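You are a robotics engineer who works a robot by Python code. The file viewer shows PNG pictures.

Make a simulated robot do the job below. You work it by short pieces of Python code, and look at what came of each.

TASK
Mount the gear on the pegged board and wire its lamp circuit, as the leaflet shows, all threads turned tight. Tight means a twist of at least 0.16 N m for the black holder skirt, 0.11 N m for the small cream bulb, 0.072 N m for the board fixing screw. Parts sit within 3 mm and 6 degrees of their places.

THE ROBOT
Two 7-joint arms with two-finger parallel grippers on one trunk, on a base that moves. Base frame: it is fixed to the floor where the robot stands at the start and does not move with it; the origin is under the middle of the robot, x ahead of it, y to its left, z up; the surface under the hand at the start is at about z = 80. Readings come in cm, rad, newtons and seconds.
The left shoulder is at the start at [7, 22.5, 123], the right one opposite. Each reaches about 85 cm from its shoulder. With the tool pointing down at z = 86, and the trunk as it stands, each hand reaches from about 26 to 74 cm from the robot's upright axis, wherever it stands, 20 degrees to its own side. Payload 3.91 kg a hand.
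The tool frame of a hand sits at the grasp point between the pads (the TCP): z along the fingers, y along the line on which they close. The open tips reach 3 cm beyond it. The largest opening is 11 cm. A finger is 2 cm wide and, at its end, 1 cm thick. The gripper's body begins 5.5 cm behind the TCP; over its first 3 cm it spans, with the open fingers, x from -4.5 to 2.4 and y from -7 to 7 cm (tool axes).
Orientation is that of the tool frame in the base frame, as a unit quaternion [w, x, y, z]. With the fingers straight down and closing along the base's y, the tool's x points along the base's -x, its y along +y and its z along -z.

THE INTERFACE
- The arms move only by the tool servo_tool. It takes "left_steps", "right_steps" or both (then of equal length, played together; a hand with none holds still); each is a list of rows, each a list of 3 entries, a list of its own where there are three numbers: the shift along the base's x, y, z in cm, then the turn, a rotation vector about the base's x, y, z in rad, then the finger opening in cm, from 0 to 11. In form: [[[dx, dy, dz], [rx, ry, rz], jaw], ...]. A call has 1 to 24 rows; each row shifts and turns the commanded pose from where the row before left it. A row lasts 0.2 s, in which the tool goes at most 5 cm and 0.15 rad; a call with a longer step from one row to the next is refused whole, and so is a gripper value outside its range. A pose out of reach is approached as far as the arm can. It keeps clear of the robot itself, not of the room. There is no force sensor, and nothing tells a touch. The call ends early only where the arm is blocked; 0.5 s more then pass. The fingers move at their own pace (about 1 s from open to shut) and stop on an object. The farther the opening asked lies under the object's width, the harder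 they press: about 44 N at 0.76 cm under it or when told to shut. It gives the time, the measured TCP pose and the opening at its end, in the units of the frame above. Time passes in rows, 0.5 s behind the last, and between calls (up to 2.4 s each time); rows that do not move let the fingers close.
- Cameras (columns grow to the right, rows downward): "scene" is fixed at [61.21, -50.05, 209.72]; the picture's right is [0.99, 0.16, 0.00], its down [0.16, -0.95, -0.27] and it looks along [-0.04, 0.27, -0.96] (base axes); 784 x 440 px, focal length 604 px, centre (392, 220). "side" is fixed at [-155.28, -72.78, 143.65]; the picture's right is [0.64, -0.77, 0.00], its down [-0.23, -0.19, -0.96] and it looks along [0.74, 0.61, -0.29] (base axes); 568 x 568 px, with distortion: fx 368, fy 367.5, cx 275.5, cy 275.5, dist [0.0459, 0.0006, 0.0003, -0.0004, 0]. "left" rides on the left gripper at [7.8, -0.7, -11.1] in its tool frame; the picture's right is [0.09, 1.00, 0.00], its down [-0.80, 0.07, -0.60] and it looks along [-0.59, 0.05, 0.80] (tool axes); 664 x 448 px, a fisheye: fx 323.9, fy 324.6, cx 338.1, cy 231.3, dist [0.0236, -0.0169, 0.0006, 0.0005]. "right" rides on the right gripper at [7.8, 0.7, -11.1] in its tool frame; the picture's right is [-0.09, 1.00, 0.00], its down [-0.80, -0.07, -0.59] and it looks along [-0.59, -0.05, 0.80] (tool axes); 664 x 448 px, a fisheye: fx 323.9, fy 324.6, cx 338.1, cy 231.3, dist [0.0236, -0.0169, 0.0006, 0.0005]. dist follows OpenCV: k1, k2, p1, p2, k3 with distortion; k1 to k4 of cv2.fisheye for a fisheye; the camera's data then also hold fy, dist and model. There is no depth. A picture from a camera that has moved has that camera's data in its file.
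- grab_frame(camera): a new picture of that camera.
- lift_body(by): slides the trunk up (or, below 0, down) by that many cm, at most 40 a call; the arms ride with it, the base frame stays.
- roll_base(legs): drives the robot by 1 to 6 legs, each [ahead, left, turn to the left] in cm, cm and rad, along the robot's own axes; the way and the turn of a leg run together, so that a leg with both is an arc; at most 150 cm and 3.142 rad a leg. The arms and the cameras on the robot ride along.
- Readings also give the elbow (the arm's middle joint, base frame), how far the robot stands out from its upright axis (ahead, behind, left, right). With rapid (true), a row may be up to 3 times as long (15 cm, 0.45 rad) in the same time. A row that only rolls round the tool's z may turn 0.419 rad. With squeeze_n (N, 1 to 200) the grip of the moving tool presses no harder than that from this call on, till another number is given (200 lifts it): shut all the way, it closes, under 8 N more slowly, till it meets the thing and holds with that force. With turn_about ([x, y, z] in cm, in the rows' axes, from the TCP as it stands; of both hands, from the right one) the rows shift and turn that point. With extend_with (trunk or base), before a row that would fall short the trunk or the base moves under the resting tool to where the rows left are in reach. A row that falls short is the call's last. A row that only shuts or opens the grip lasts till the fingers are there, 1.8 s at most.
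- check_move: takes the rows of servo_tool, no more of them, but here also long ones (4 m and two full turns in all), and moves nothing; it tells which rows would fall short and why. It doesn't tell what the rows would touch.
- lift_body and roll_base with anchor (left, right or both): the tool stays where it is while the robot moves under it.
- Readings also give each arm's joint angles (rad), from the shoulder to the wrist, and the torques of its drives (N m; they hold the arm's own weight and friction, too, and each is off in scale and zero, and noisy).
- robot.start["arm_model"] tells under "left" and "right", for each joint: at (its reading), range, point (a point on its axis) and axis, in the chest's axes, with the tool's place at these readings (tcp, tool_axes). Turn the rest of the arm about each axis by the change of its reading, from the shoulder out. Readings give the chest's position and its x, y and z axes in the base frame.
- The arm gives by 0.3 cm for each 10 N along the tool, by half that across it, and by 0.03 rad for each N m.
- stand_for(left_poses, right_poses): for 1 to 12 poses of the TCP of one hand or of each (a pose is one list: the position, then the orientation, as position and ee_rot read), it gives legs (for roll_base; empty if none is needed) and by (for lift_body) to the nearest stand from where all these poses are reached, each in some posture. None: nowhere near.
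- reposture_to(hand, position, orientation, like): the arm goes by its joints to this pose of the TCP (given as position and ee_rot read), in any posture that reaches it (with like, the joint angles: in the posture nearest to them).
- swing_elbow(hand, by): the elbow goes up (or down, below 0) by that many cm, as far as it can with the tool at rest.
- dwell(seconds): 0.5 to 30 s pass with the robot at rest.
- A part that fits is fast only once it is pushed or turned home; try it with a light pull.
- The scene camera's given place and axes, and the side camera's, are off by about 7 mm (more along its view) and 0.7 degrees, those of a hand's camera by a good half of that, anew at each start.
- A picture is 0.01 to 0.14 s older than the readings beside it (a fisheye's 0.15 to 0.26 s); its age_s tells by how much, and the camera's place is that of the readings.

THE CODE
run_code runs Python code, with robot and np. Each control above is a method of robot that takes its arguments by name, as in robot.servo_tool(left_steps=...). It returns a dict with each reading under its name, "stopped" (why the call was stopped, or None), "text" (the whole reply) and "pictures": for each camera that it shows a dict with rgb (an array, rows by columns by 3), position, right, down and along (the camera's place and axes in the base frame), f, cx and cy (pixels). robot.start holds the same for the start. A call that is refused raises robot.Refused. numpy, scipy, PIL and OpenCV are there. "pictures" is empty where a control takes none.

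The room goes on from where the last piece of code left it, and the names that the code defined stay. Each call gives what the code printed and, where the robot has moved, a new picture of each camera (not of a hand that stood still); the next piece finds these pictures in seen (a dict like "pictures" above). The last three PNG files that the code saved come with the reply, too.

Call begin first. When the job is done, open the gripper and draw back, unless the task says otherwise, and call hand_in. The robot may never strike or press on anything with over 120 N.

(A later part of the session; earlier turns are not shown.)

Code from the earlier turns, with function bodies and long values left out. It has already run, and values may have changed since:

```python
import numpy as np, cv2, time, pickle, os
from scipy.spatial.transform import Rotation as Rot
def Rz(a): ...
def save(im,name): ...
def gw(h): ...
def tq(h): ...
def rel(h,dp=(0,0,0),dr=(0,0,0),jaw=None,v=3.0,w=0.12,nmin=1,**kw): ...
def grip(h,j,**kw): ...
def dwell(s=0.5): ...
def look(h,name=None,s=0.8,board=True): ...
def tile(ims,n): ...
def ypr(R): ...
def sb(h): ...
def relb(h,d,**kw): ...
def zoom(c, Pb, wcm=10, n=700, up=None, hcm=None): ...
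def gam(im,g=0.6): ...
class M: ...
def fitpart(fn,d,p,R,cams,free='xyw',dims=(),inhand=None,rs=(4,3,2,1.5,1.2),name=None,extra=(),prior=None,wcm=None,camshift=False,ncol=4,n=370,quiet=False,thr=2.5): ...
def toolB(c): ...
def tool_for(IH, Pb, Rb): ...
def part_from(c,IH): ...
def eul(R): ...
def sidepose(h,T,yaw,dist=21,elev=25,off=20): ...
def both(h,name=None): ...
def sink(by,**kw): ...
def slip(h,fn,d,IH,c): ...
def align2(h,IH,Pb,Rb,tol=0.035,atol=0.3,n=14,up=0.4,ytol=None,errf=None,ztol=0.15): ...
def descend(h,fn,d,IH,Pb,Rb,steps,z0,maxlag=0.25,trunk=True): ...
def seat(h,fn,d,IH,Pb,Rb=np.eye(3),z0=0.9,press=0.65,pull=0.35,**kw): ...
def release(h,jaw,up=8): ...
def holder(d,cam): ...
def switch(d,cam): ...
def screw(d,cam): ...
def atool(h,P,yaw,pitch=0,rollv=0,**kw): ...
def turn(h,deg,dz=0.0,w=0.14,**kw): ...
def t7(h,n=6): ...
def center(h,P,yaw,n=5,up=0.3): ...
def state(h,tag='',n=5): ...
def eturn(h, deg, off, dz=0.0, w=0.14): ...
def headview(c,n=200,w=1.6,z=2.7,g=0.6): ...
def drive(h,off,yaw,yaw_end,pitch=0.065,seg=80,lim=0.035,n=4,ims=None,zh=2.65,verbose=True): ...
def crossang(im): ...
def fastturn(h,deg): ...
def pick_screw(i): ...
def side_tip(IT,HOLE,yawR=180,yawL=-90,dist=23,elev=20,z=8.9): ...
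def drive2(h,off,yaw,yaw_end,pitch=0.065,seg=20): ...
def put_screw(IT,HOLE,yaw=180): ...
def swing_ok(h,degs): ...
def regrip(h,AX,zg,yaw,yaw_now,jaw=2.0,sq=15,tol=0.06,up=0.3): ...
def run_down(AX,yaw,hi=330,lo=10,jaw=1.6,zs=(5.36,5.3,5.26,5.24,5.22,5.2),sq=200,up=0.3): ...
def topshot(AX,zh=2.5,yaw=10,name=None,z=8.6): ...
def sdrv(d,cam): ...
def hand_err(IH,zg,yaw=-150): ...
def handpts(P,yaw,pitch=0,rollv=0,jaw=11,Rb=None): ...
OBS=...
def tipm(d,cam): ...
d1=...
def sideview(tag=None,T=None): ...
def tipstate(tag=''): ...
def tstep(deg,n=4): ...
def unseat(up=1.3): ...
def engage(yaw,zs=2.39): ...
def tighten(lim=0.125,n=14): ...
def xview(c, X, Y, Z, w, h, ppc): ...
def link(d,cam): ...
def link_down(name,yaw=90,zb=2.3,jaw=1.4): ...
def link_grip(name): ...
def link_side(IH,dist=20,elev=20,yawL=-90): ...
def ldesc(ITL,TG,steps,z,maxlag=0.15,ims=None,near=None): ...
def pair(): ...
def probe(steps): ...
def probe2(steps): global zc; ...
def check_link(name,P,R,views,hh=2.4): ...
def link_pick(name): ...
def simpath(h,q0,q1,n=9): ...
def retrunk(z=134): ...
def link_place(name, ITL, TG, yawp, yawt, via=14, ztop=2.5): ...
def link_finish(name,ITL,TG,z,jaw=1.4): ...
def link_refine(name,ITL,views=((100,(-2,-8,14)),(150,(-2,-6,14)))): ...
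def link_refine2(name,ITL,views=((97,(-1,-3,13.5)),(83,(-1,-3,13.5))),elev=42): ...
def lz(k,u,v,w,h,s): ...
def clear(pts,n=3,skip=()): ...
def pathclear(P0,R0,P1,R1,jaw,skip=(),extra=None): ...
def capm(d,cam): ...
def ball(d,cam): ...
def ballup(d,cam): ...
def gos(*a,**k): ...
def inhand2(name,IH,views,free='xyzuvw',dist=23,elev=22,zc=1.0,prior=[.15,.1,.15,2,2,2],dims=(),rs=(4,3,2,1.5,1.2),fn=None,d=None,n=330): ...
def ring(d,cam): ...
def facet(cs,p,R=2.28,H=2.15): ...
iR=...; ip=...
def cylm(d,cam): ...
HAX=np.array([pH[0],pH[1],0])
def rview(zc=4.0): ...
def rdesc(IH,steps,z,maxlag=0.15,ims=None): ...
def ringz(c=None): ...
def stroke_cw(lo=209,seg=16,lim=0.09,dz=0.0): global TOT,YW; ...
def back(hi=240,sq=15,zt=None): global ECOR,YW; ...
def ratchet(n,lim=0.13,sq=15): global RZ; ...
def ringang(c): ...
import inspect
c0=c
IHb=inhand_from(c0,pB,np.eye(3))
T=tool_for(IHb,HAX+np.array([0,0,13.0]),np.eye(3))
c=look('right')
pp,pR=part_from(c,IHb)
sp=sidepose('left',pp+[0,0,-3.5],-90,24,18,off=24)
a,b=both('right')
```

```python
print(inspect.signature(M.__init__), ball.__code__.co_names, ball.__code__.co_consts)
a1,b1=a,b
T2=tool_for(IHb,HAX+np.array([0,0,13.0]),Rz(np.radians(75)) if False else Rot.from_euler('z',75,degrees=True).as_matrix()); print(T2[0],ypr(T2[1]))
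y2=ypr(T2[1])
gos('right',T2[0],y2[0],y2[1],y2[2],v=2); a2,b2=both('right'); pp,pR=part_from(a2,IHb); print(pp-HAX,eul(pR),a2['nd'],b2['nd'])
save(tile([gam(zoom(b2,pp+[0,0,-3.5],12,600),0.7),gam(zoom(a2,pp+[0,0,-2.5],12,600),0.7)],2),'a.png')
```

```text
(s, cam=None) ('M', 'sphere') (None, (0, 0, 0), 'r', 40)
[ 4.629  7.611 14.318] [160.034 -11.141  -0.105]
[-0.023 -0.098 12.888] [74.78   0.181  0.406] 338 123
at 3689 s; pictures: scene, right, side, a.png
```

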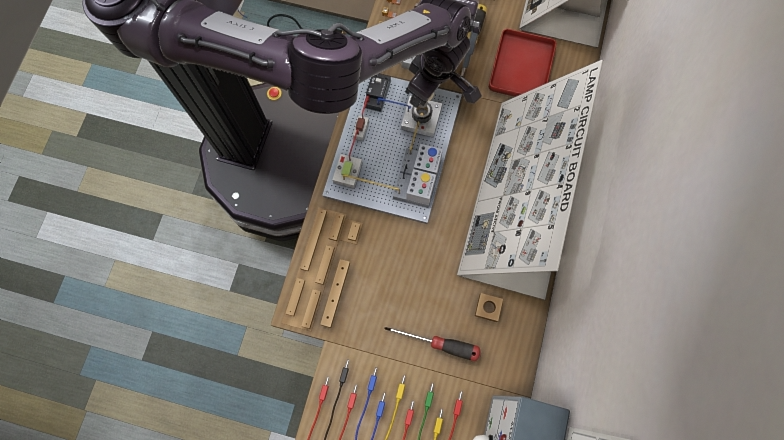

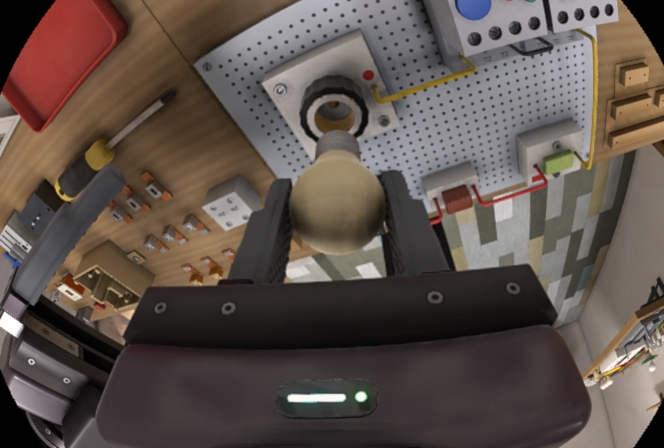

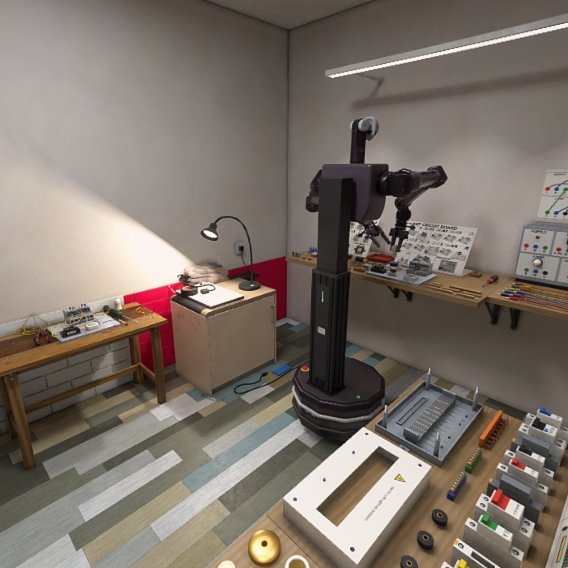

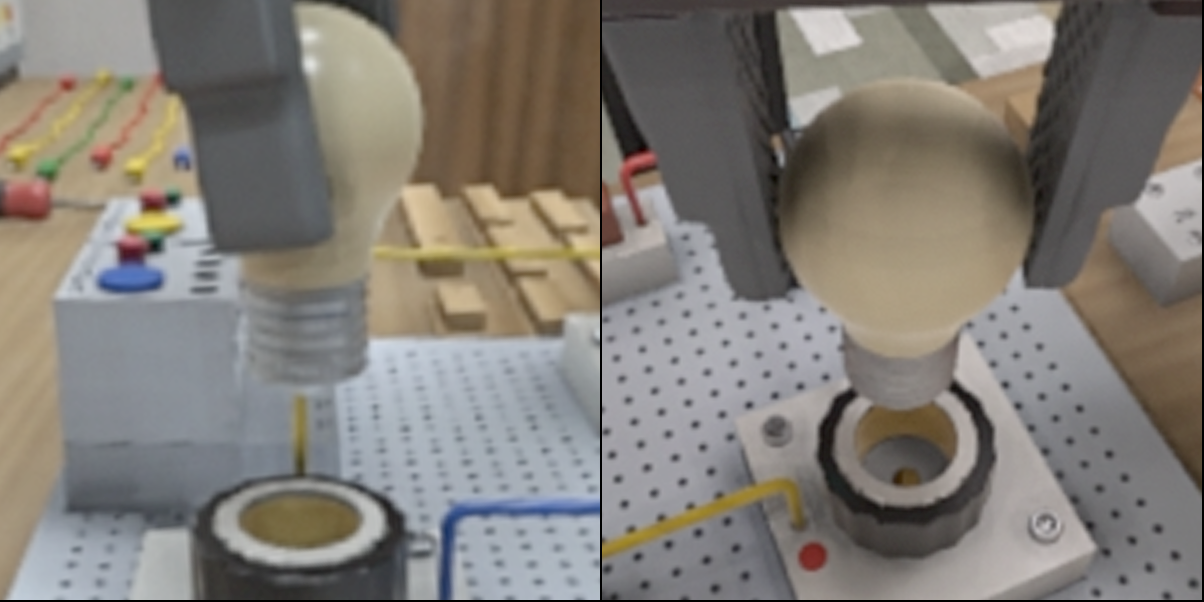

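```python
def bulbm(d,cam):
    m=M(cam); m.sphere((0,0,0),d['r'],40); P,T=m.pts(); k=P[:,2]>-0.9 if cam is None or True else None
    m=M(cam); m.P=[P[k]]; m.T=[T[k]]
    m.side(0,0,d['rc'],d['zb']+0.15,d['zt']-0.1,n=14)
    m.circle(0,0,d['zb'],d['rc']-0.04,n=30)
    m.cyls.append((0,0,d['rc']-0.05,d['zb']+0.02,0))
    return m
dbm={'r':2.25,'rc':1.22,'zb':-4.95,'zt':-3.0}
d1,ip,iR=fitpart(bulbm,dbm,IHb[0],IHb[1],[b1,b2,a1,a2],free='xyzuv',dims=('r','rc','zb'),inhand='right',rs=(5,4,3,2,1.5,1.2),name='a.png',n=350,prior=[.2,.1,.2,3,3])
print(d1,ip-IHb[0],np.degrees(Rot.from_matrix(iR@IHb[1].T).as_rotvec()))
```

```text
Traceback (most recent call last):
  File "code228", line 9, in <module>
    d1,ip,iR=fitpart(bulbm,dbm,IHb[0],IHb[1],[b1,b2,a1,a2],free='xyzuv',dims=('r','rc','zb'),inhand='right',rs=(5,4,3,2,1.5,1.2),name='a.png',n=350,prior=[.2,.1,.2,3,3])
             ~~~~~~~^^^^^^^^^^^^^^^^^^^^^^^^^^^^^^^^^^^^^^^^^^^^^^^^^^^^^^^^^^^^^^^^^^^^^^^^^^^^^^^^^^^^^^^^^^^^^^^^^^^^^^^^^^^^^^^^^^^^^^^^^^^^^^^^^^^^^^^^^^^^^^^^^^^^^
ValueError: operands could not be broadcast together with shapes (6,) (5,)
at 3689 s; pictures: none, as the robot has not moved
```

```python
d1,ip,iR=fitpart(bulbm,dbm,IHb[0],IHb[1],[b1,b2,a1,a2],free='xyzuvw',dims=('r','rc','zb'),inhand='right',rs=(5,4,3,2,1.5,1.2),name='a.png',n=350,prior=[.2,.1,.2,3,3,0.05])
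print(d1,ip-IHb[0],np.degrees(Rot.from_matrix(iR@IHb[1].T).as_rotvec()))
```

```text
fit p [0.087 0.008 1.288] zxy  {'r': 2.258, 'rc': 1.265, 'zb': -4.863} sd [0.008 0.006 0.01  0.101 0.163 0.038] 46/60:0.41 55/58:0.26 54/64:0.18 60/64:0.16
{'r': np.float64(2.2577979568901756), 'rc': np.float64(1.265496893673686), 'zb': np.float64(-4.862745560934296), 'zt': -3.0} [-0.087 -0.056 -0.021] [-0.872  0.238  0.   ]
at 3689 s; pictures: a.png
```

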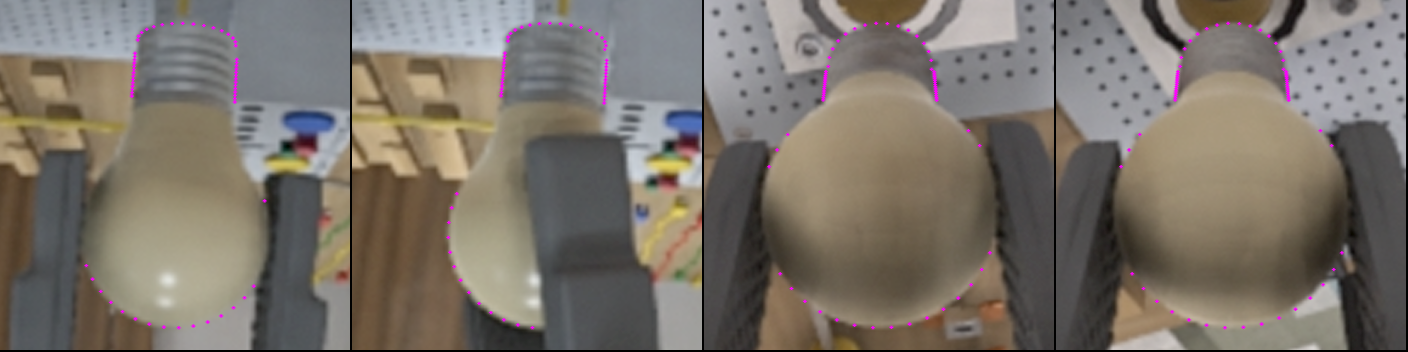

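```python
IHb=(ip,iR); dbm=d1
Rb=Rot.from_euler('z',75,degrees=True).as_matrix()
sp=sidepose('left',HAX+[0,0,5.0],-90,26,16,off=24); print(sp); gos('left',*sp,v=2)
zc=4.56+4.86+0.45
T2=tool_for(IHb,HAX+np.array([0,0,zc+0.3]),Rb); y2=ypr(T2[1]); gos('right',T2[0],y2[0],y2[1],y2[2],v=1.5)
r=align2('right',IHb,HAX+np.array([0,0,zc]),Rb,tol=0.03,atol=0.4,n=12,ytol=3)
a,b=both('right'); pp,pR=part_from(a,IHb); print(pp-HAX,eul(pR),a['nd'],b['nd'])
print('cap bottom',pp+pR@np.array([0,0,-4.86])-HAX)
save(tile([gam(zoom(b,HAX+[0,0,5],8,600),0.7),gam(zoom(a,HAX+[0,0,5],8,600),0.7)],2),'a.png')
```

```text
(array([ 5.333, 19.329, 11.296]), -90, -50)
align [0.18 0.14 0.04 0.16 0.11 0.05 0.09 0.03] err [0.011 0.027 0.033] [-0.333  0.065  0.121] dots 305
[-0.008 -0.026  9.839] [74.878  0.021 -0.339] 308 91
cap bottom [-0.002  0.002  4.979]
at 3707 s; pictures: scene, right, left, side, a.png
```

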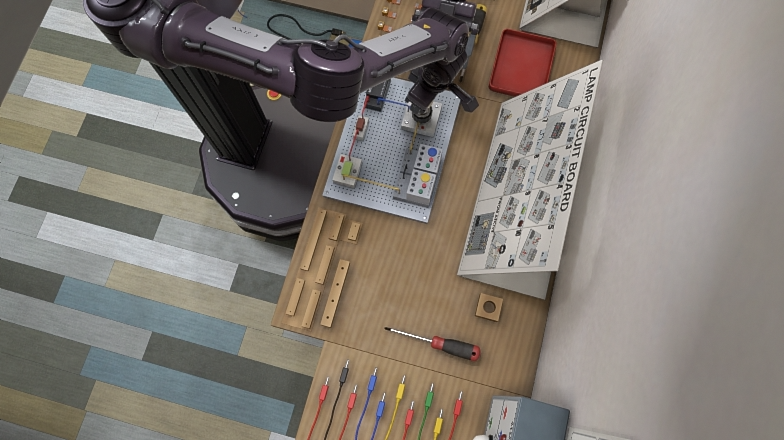

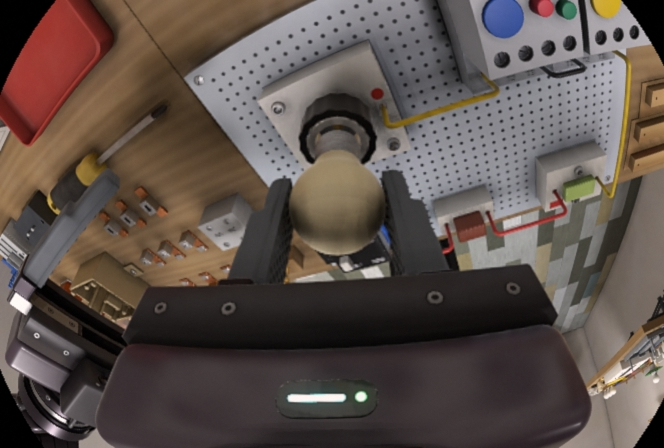

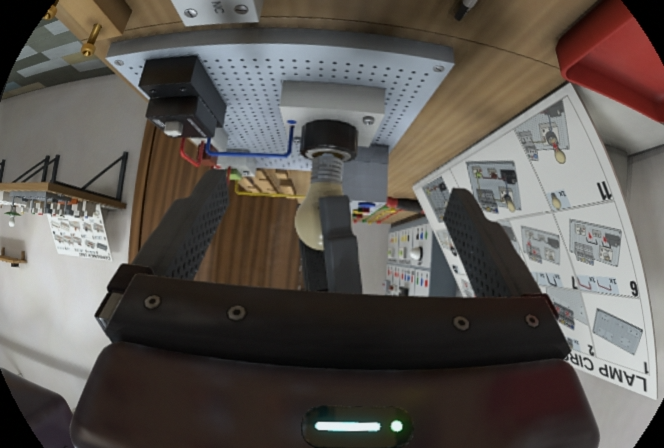

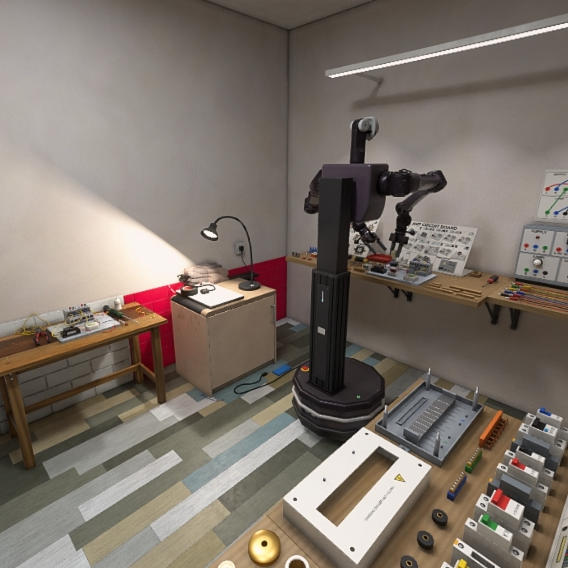

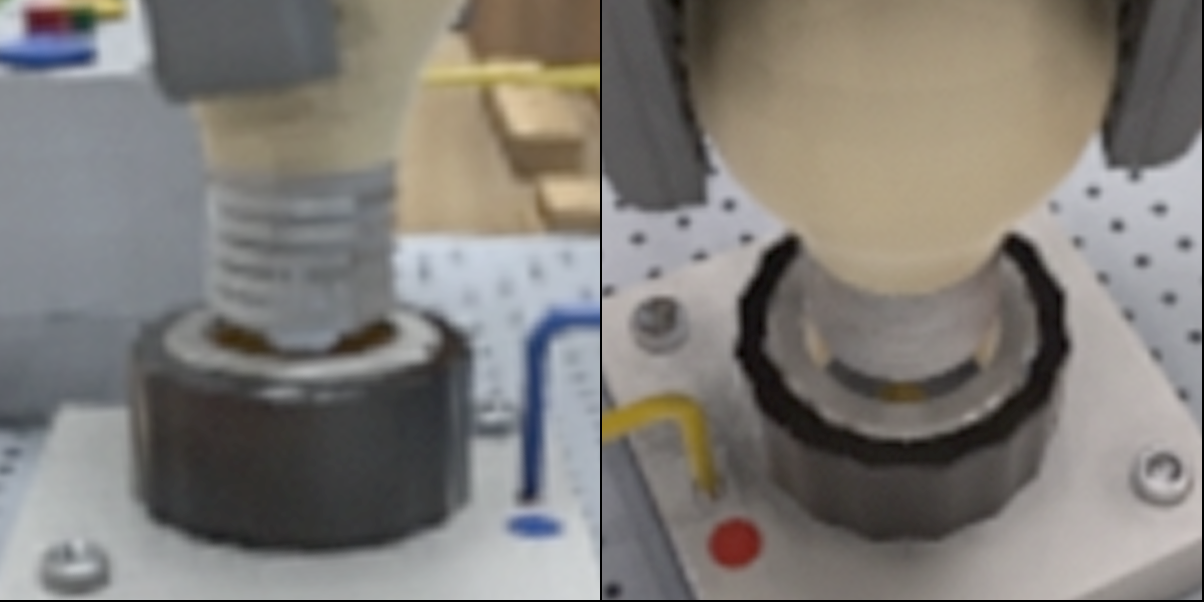

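```python
def rview(zc=5.0):
    b=look('left',s=0); return gam(zoom(b,HAX+[0,0,zc],8,330,hcm=8),0.7)
ims=[]; print(np.round(tq('right'),2))
z,c=rdesc(IHb,[0.3,0.25,0.2,0.2],9.839,maxlag=0.13,ims=ims)
save(tile(ims,4),'a.png')
```

```text
[17.47  1.87  5.56 -1.58  0.04  0.22 -0.02]
cmd z 9.54 part [ 0.04 -0.03  9.53] [74.9  0.  -0.3] gw 4.36 tq [17.33  2.22  5.54 -1.35  0.04  0.17 -0.01]
cmd z 9.29 part [-0.01 -0.01  9.29] [74.9  0.  -0.3] gw 4.36 tq [17.83  2.6   5.7  -1.62  0.04  0.24 -0.01]
cmd z 9.09 part [-0.02  0.01  9.07] [74.9  0.  -0.3] gw 4.36 tq [17.62  2.15  5.35 -1.63  0.07  0.21 -0.02]
cmd z 8.89 part [ 0.04 -0.02  8.91] [74.9  0.  -0.3] gw 4.36 tq [17.1   1.74  5.58 -1.59  0.06  0.21 -0.04]
at 3712 s; pictures: scene, right, left, side, a.png
```

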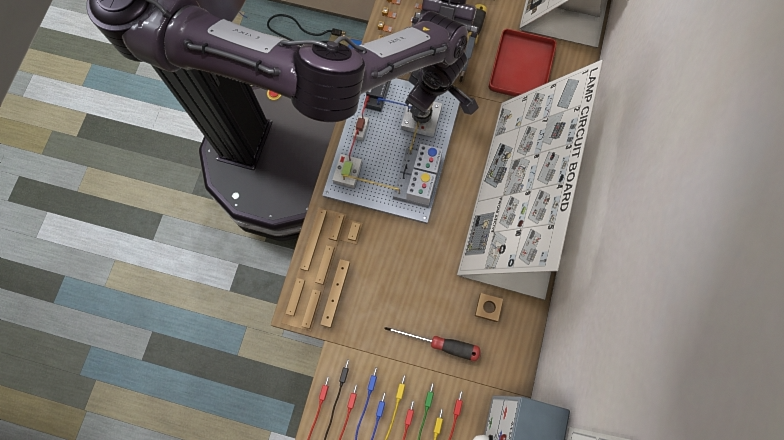

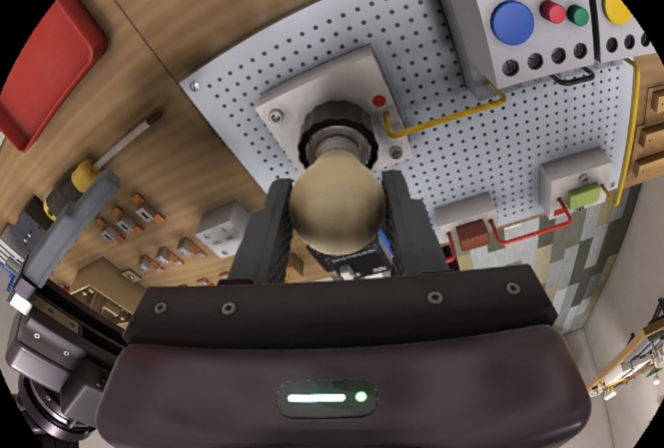

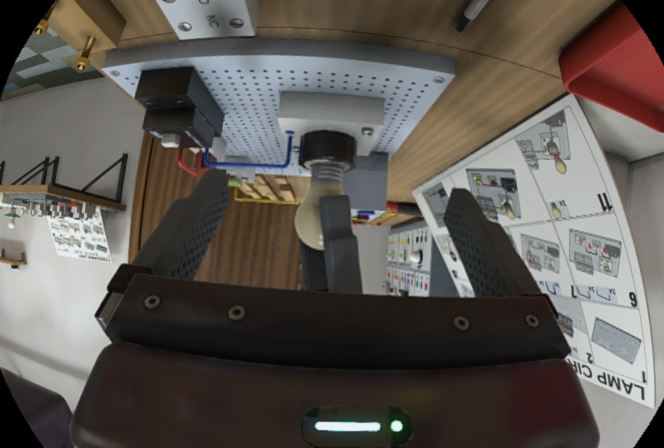

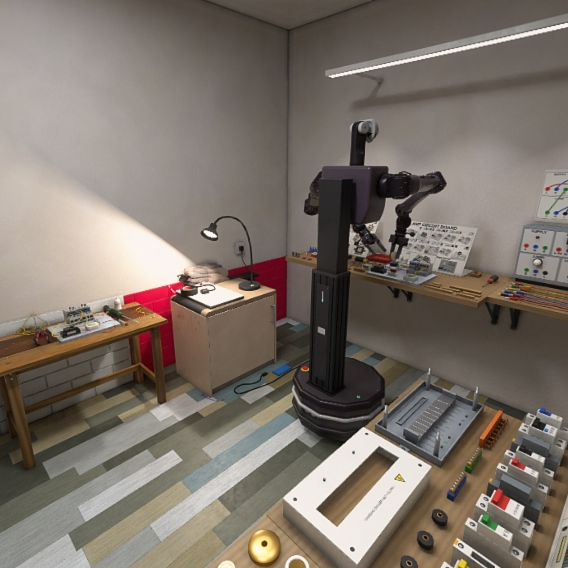

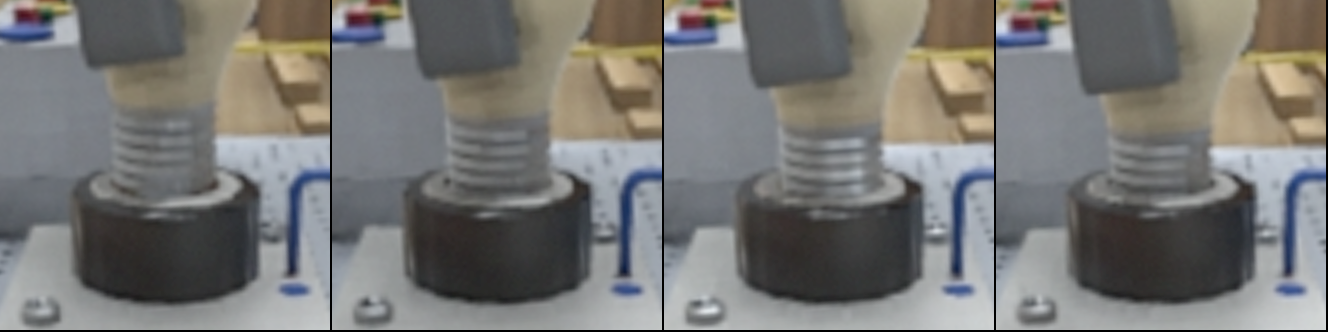

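```python
def bslip(c,IH=None):
    IH=IH or IHb
    _,p,_=fitpart(ballup,{'r':2.258},IH[0],IH[1],[c],free='xyz',inhand='right',rs=(3,2,1.5),quiet=True)
    return p-IH[0]
print(bslip(c))
ims=[]
for i in range(4):
    z,c=rdesc(IHb,[0.15],z,maxlag=0.1,ims=ims); s=bslip(c); print('slip',s)
    if part_from(c,IHb)[0][2]-z>0.1 or np.linalg.norm(s)>0.15: break
save(tile(ims,4),'a.png')
```

```text
[ 0.011  0.006 -0.008]
cmd z 8.74 part [0.01 0.   8.73] [74.9  0.  -0.3] gw 4.36 tq [17.78  1.8   5.53 -1.81  0.13  0.21  0.01]
slip [ 0.014  0.011 -0.012]
cmd z 8.59 part [-0.01 -0.    8.55] [74.9  0.1 -0.3] gw 4.36 tq [18.48  3.03  5.56 -2.46  0.06 -0.1  -0.02]
slip [ 0.02   0.008 -0.005]
cmd z 8.44 part [-0.01 -0.    8.55] [74.9  0.1 -0.3] gw 4.36 tq [17.38  3.41  4.57 -2.64  0.03 -0.32 -0.01]
lagging
slip [ 0.02   0.007 -0.004]
at 3716 s; pictures: scene, right, left, side, a.png
```

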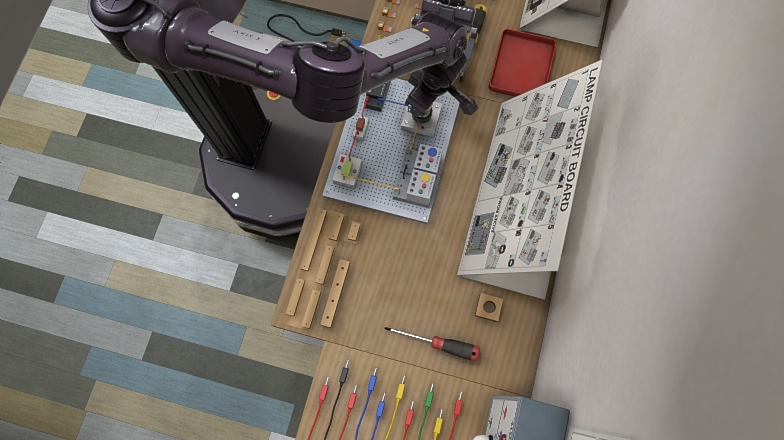

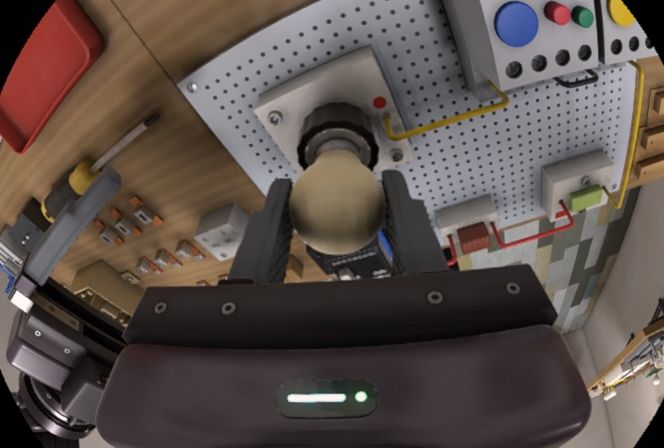

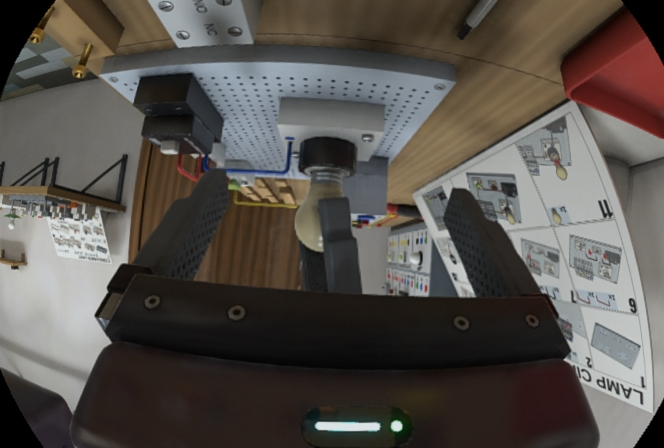

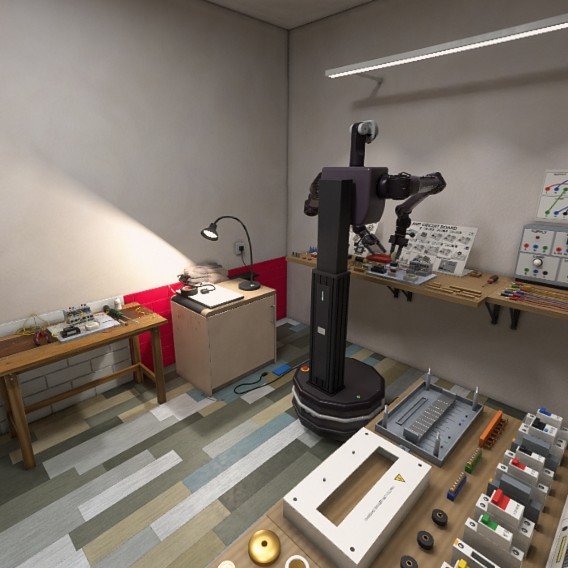

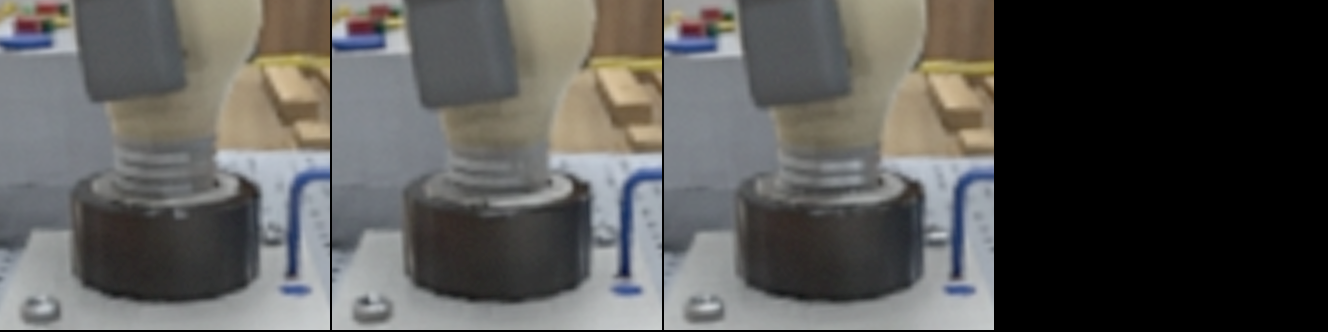

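```python
sink(-0.0001) if False else None
sink(0.08)
grip('right',6.2,squeeze_n=12); dwell(0.4)
a,b=both('right')
dd,pg,Rg=fitpart(bulbm,dbm,HAX+[0,0,8.55],np.eye(3),[a,b],free='xyz',rs=(3,2,1.5),name='a.png',n=400); print(pg-HAX, gw('right'))
relb('left',[0,3,0.5]); sb('left')
```

```text
Traceback (most recent call last):
  File "code233", line 3, in <module>
    grip('right',6.2,squeeze_n=12); dwell(0.4)
                                    ~~~~~^^^^^
  File "code18", line 4, in dwell
    def dwell(s=0.5): return upd(robot.dwell(seconds=s))
                                 ~~~~~~~~~~~^^^^^^^^^^^
Refused: 0.4 is not a number from 0.5 to 30
at 3718 s; pictures: scene, right, side
```

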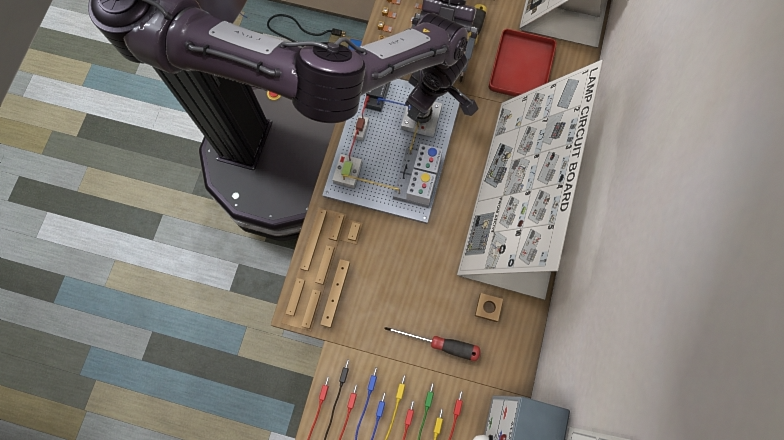

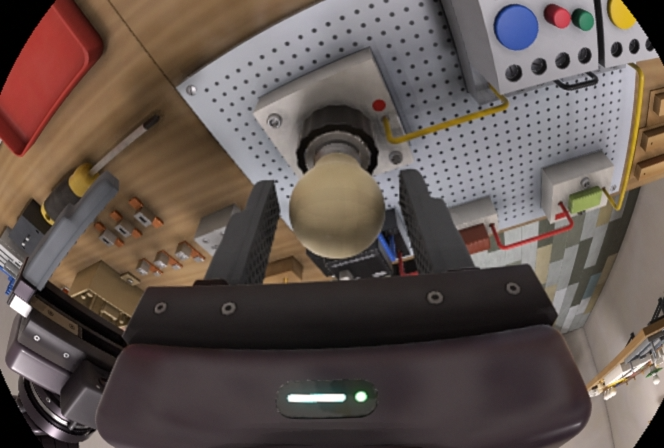

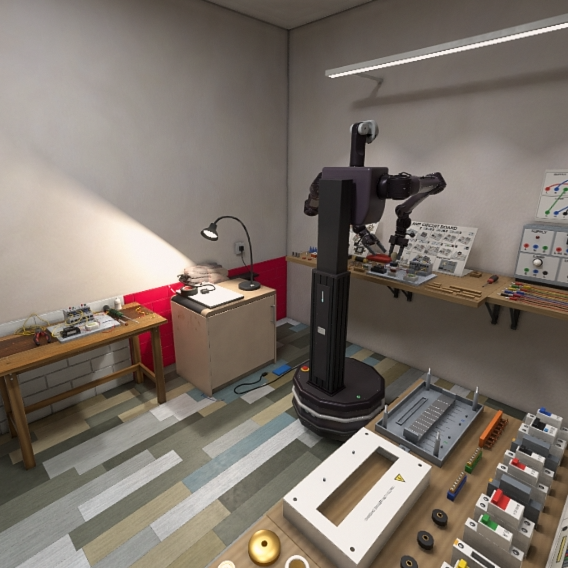

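```python
a,b=both('right')
dd,pg,Rg=fitpart(bulbm,dbm,HAX+[0,0,8.55],np.eye(3),[a,b],free='xyz',rs=(3,2,1.5),name='a.png',n=400); print(pg-HAX, gw('right'))
relb('left',[0,3,1.0]); sb('left'); sb('right')
```

```text
fit p [4.515 7.555 8.545] zxy [-0.  0.  0.] {} sd [0.009 0.008 0.011 0.    0.    0.   ] 66/74:0.45 38/58:0.25
[-0.015 -0.026  8.545] 6.16
left B [ 5.097 22.513 11.005] yaw,pitch,roll [-89.873 -49.707   0.257] gw 10.98 q [ 0.745  0.888 -1.103  1.539 -0.935  0.309  0.445] t 3719.3
right B [4.689 7.556 9.705] yaw,pitch,roll [159.814 -11.482  -1.215] gw 6.16 q [ 1.63   0.134 -2.21   1.365 -0.929  0.374  0.042] t 3719.3
at 3719 s; pictures: scene, left, side, a.png
```

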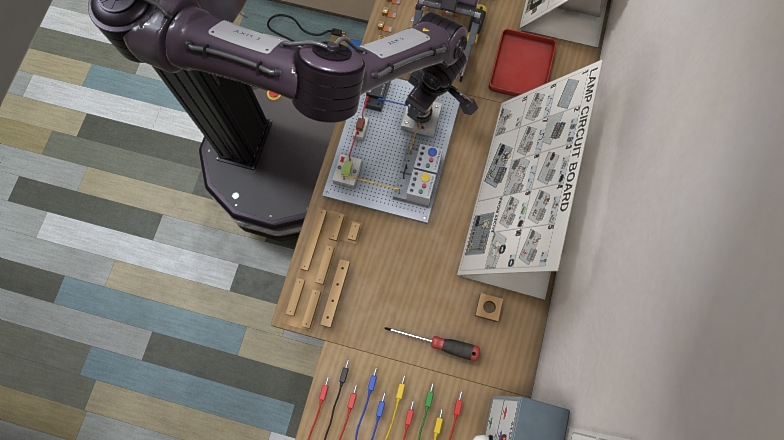

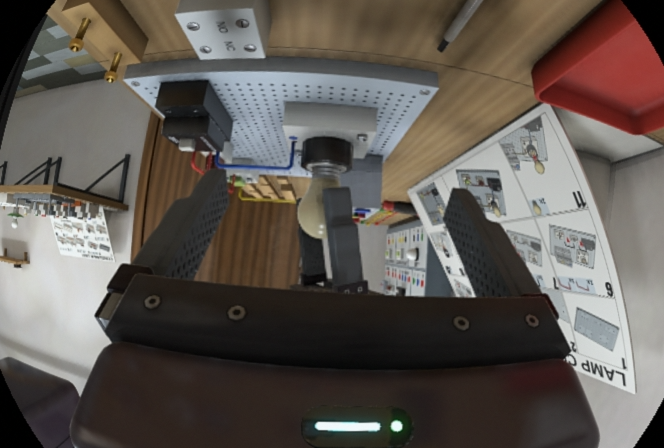

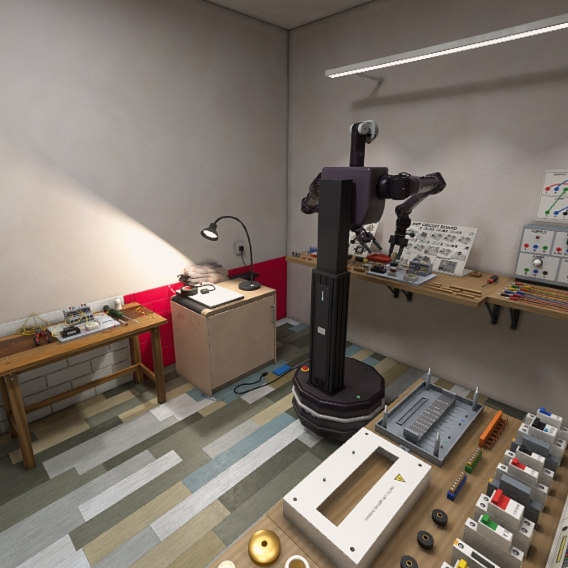

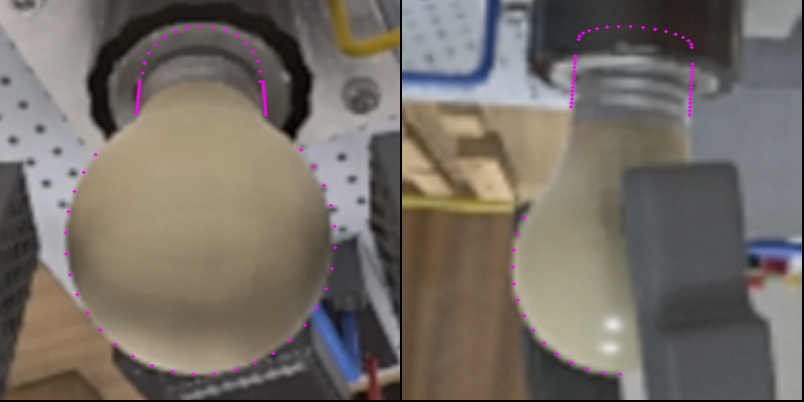

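```python
def RZ(d): return Rot.from_euler('z',d,degrees=True).as_matrix()
IHv=(np.array([0,0,1.5]),np.diag([-1.,1,-1]))
zg=8.55
gos('right',HAX+[0,0,zg+1.8],160,0,v=1.5,mg=0.8); sb('right')
gos('right',HAX+[0,0,zg+1.8],245,0,v=1.5,mg=0.8); sb('right')
gos('right',HAX+[0,0,zg+1.8],325,0,v=1.5,mg=0.8); sb('right')
r=align2('right',IHv,HAX+np.array([0,0,zg]),RZ(325),tol=0.04,atol=0.4,n=10,ytol=3)
a=look('right'); print(part_from(a,IHv)[0]-HAX,a['nd'],bslip(a,IHv))
```

```text
right B [ 4.532  7.429 10.565] yaw,pitch,roll [159.843   0.06   -0.249] gw 6.16 q [ 1.677  0.127 -2.21   1.508 -0.944  0.136  0.157] t 3720.2
right B [ 4.517  7.668 10.255] yaw,pitch,roll [-114.842    0.       0.   ] gw 6.16 q [ 1.724  0.087 -2.274  1.517 -0.887  0.183 -1.283] t 3723.4
right B [ 4.565  7.492 10.315] yaw,pitch,roll [-35.139   0.148   0.067] gw 6.16 q [ 1.77   0.059 -2.337  1.536 -0.819  0.218 -2.63 ] t 3726.3
align [0.09 0.06 0.1  0.1  0.05 0.04 0.11 0.04] err [ 0.027  0.023 -0.035] [-0.015 -0.069  0.049] dots 345
[-0.022 -0.027  8.588] 345 [-0.002  0.041  0.042]
at 3742 s; pictures: scene, right, side
```

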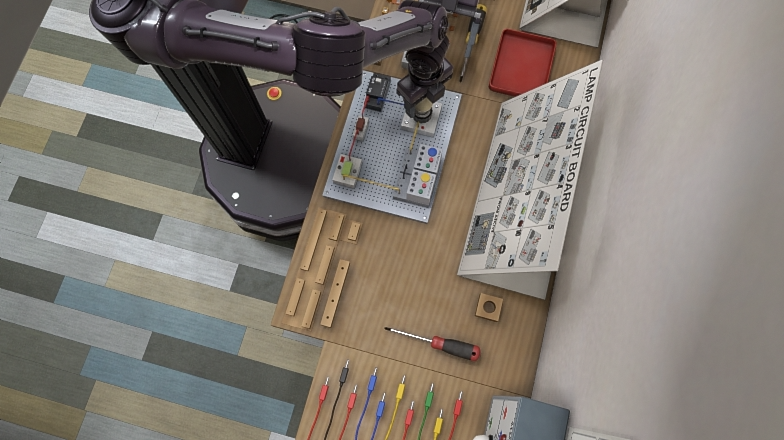

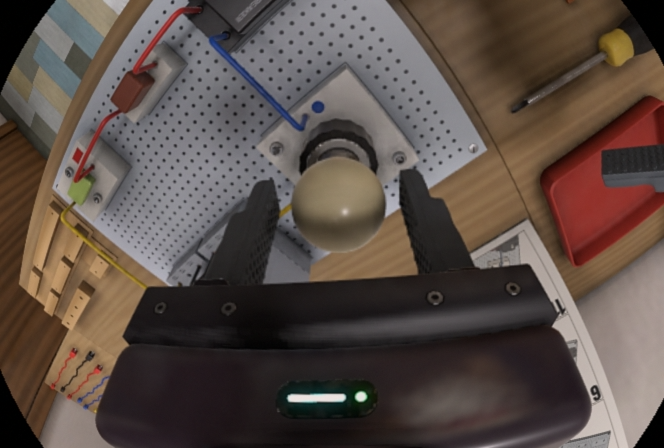

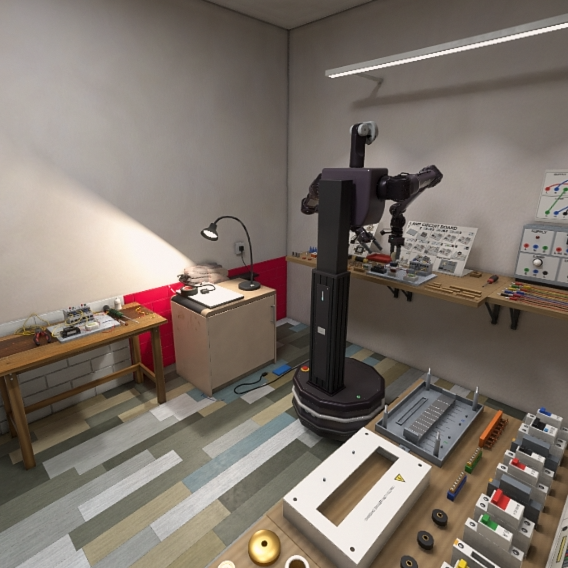

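```python
def bstate(tag=''):
    t_=tq('right')[6]+0.025
    c=look('right',s=0.5); s=bslip(c,IHv); P,R=toolB(c); pg=P+R@(IHv[0]+s)
    print(tag,'yaw %.1f'%(ypr(c['tR'])[0]%360 if False else np.degrees(np.arctan2(-R[1,0],-R[0,0]))%360),'J7 %.3f'%t_,'globe',np.round(pg-HAX,2),'inhand',np.round(s,2),'tq',np.round(tq('right'),2),'gw',gw('right'))
    return t_,pg,c
grip('right',0,squeeze_n=9); dwell(0.8); bstate('closed')
TOT=0
def bseg(deg,pitch):
    global TOT
    rel('right',dp=(0,0,-pitch*deg/360),dr=(0,0,-np.radians(deg)),w=0.14); TOT+=deg
    return bstate('tot %d'%TOT)
for dg in (15,45,45,45):
    t_,pg,c=bseg(dg,0.33)
    if t_>0.17: break
```

```text
closed yaw 325.0 J7 0.035 globe [ 0.08 -0.08  8.25] inhand [-0.14 -0.02  0.31] tq [15.06  3.38  3.55 -1.29 -0.58  0.4   0.  ] gw 4.3
tot 15 yaw 310.0 J7 0.045 globe [ 0.07 -0.08  8.27] inhand [-0.13  0.    0.27] tq [16.16  3.1   4.23 -2.34 -0.31 -0.08 -0.05] gw 4.3
tot 60 yaw 264.7 J7 0.035 globe [0.01 0.01 8.52] inhand [-0.01 -0.   -0.03] tq [17.26  3.55  5.25 -2.62  0.16 -0.64 -0.04] gw 4.29
tot 105 yaw 220.0 J7 0.035 globe [-0.05 -0.05  8.29] inhand [-0.08  0.    0.15] tq [15.8   2.51  4.78  0.29 -0.64  0.18 -0.08] gw 4.29
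tot 150 yaw 175.1 J7 0.025 globe [-0.   -0.    8.39] inhand [-0.02  0.   -0.01] tq [16.8   1.63  6.   -0.2   0.14 -0.23 -0.1 ] gw 4.29
at 3753 s; pictures: scene, right, side
```

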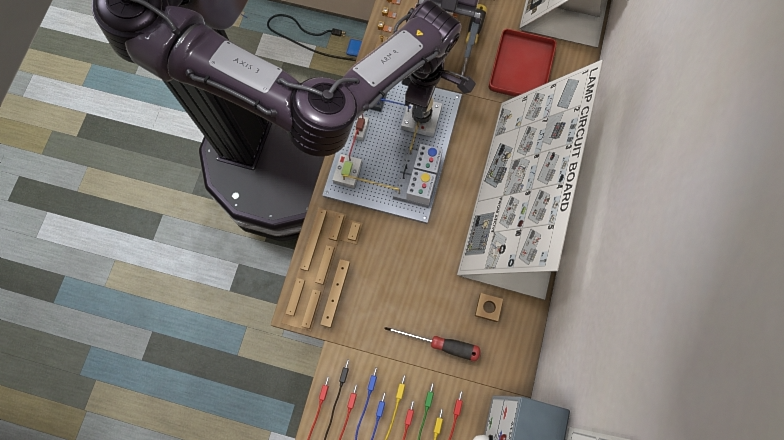

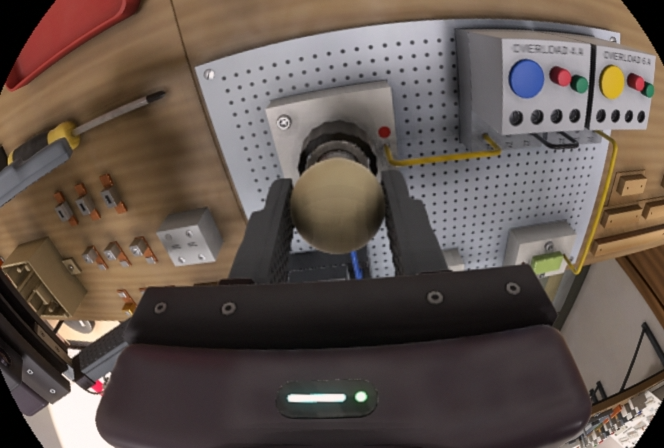

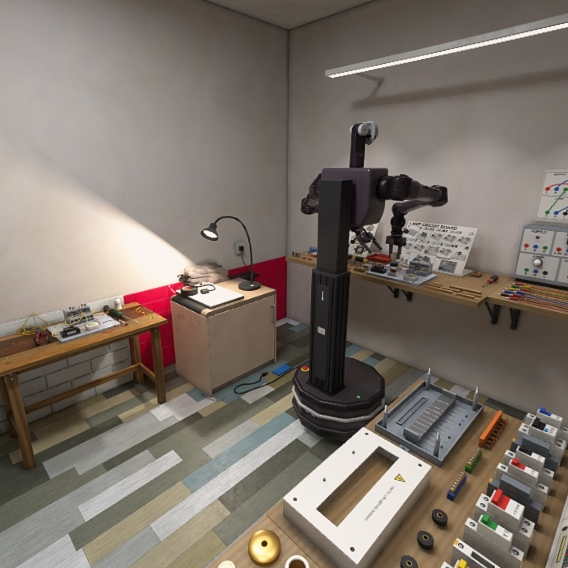

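```python
def bstate(tag=''):
    global zg
    t_=tq('right')[6]+0.025
    c=look('right',s=0.5); P,R=toolB(c)
    _,pg,_=fitpart(ballup,{'r':2.258},HAX+[-0.01,-0.02,zg],np.eye(3),[c],free='z',rs=(3,2,1.5),quiet=True); zg=pg[2]
    print(tag,'yaw %.1f'%(np.degrees(np.arctan2(-R[1,0],-R[0,0]))%360),'J7 %.3f'%t_,'globe z %.2f'%zg,'tcp',np.round(P-HAX,2),'tq',np.round(tq('right'),2),'gw',gw('right'))
    return t_,pg,c
zg=8.39; bstate()
for dg in (50,50,50):
    t_,pg,c=bseg(dg,0.36)
    if t_>0.17: break
```

```text
yaw 175.1 J7 -0.075 globe z 8.38 tcp [ 0.02 -0.    9.89] tq [16.83  1.7   6.14 -0.03  0.15 -0.34 -0.04] gw 4.29
tot 200 yaw 125.2 J7 -0.005 globe z 8.35 tcp [ 0.02 -0.01  9.83] tq [17.78  0.54  7.5   1.11  0.62 -0.08 -0.05] gw 4.29
tot 250 yaw 74.9 J7 0.055 globe z 8.33 tcp [ 0.01 -0.02  9.77] tq [16.12  2.11  6.23  0.34  0.42 -0.39  0.02] gw 4.29
tot 300 yaw 25.1 J7 0.065 globe z 8.28 tcp [-0.01  0.    9.72] tq [16.08  0.51  6.66  1.1   0.63 -0.06 -0.09] gw 4.29
at 3760 s; pictures: scene, right, side
```

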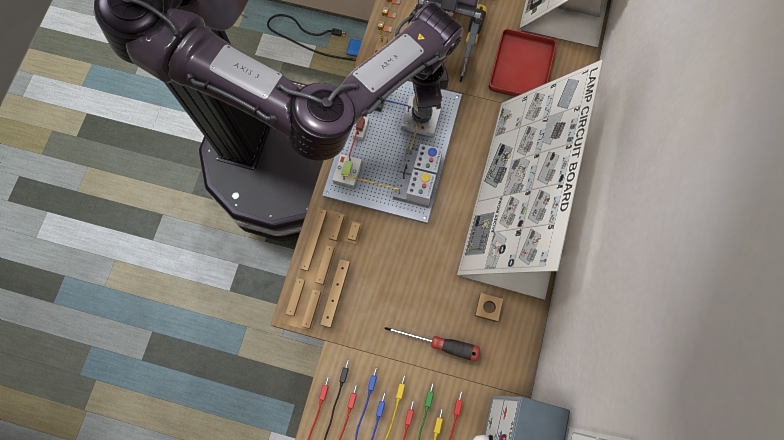

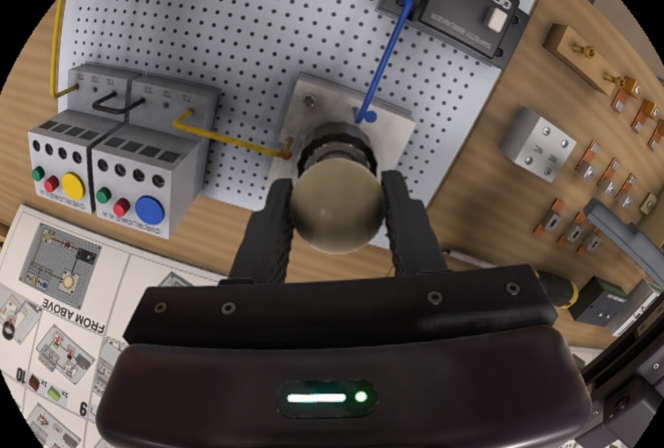

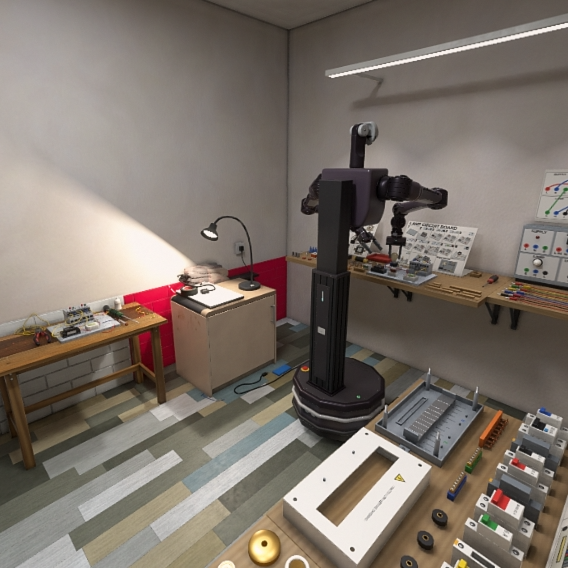

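```python
def bregrip(yaw_now,yaw=325,sq=9):
    grip('right',6.2,squeeze_n=12); dwell(0.5); bstate('open')
    assert gw('right')>5.8
    n=int(np.ceil(abs(yaw-yaw_now)/100))
    for y in np.linspace(yaw_now,yaw,n+1)[1:]:
        gos('right',HAX+[0,0,zg+1.8],y,0,v=1.5,mg=0.8)
    align2('right',IHv,HAX+np.array([0,0,zg]),RZ(yaw),tol=0.045,atol=0.4,n=10,ytol=3)
    bstate('aligned')
    grip('right',0,squeeze_n=sq); dwell(0.8); bstate('closed')
bregrip(25)
for dg in (50,)*6:
    t_,pg,c=bseg(dg,0.35)
    if t_>0.15: break
```

```text
open yaw 25.1 J7 -0.025 globe z 8.27 tcp [0.05 0.08 9.62] tq [16.66  1.34  6.6   0.87 -0.01  0.03 -0.01] gw 6.24
align [0.06 0.1  0.02] err [ 0.01   0.017 -0.018] [-0.024 -0.063 -0.334] dots 348
aligned yaw 325.3 J7 0.005 globe z 8.12 tcp [-0.01 -0.02  9.79] tq [16.67  3.13  4.75 -2.01  0.    0.03 -0.03] gw 6.24
closed yaw 325.4 J7 0.005 globe z 8.16 tcp [-0.01 -0.    9.84] tq [14.77  2.95  3.67 -0.95 -0.51  0.44 -0.01] gw 4.28
tot 350 yaw 275.3 J7 0.025 globe z 8.18 tcp [-0.    0.01  9.79] tq [15.96  1.01  5.97 -1.25  0.61  0.11 -0.01] gw 4.28
tot 400 yaw 225.1 J7 0.065 globe z 8.07 tcp [-0.01  0.01  9.73] tq [16.78  1.8   5.82 -0.92  0.1  -0.29 -0.09] gw 4.28
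tot 450 yaw 175.2 J7 0.055 globe z 8.08 tcp [0.   0.   9.68] tq [16.29  2.46  5.56 -0.56  0.03 -0.5  -0.03] gw 4.28
tot 500 yaw 125.3 J7 0.075 globe z 8.05 tcp [0.01 0.   9.62] tq [17.02  2.27  5.73  0.46 -0.03 -0.36 -0.12] gw 4.28
tot 550 yaw 75.1 J7 0.045 globe z 8.03 tcp [0.   0.   9.57] tq [16.53  2.8   5.27  0.3  -0.83 -0.42 -0.05] gw 4.28
tot 600 yaw 25.2 J7 0.025 globe z 7.97 tcp [-0.02  0.01  9.52] tq [15.2   0.13  5.62  1.86 -0.23  0.49 -0.05] gw 4.28
at 3795 s; pictures: scene, side
```

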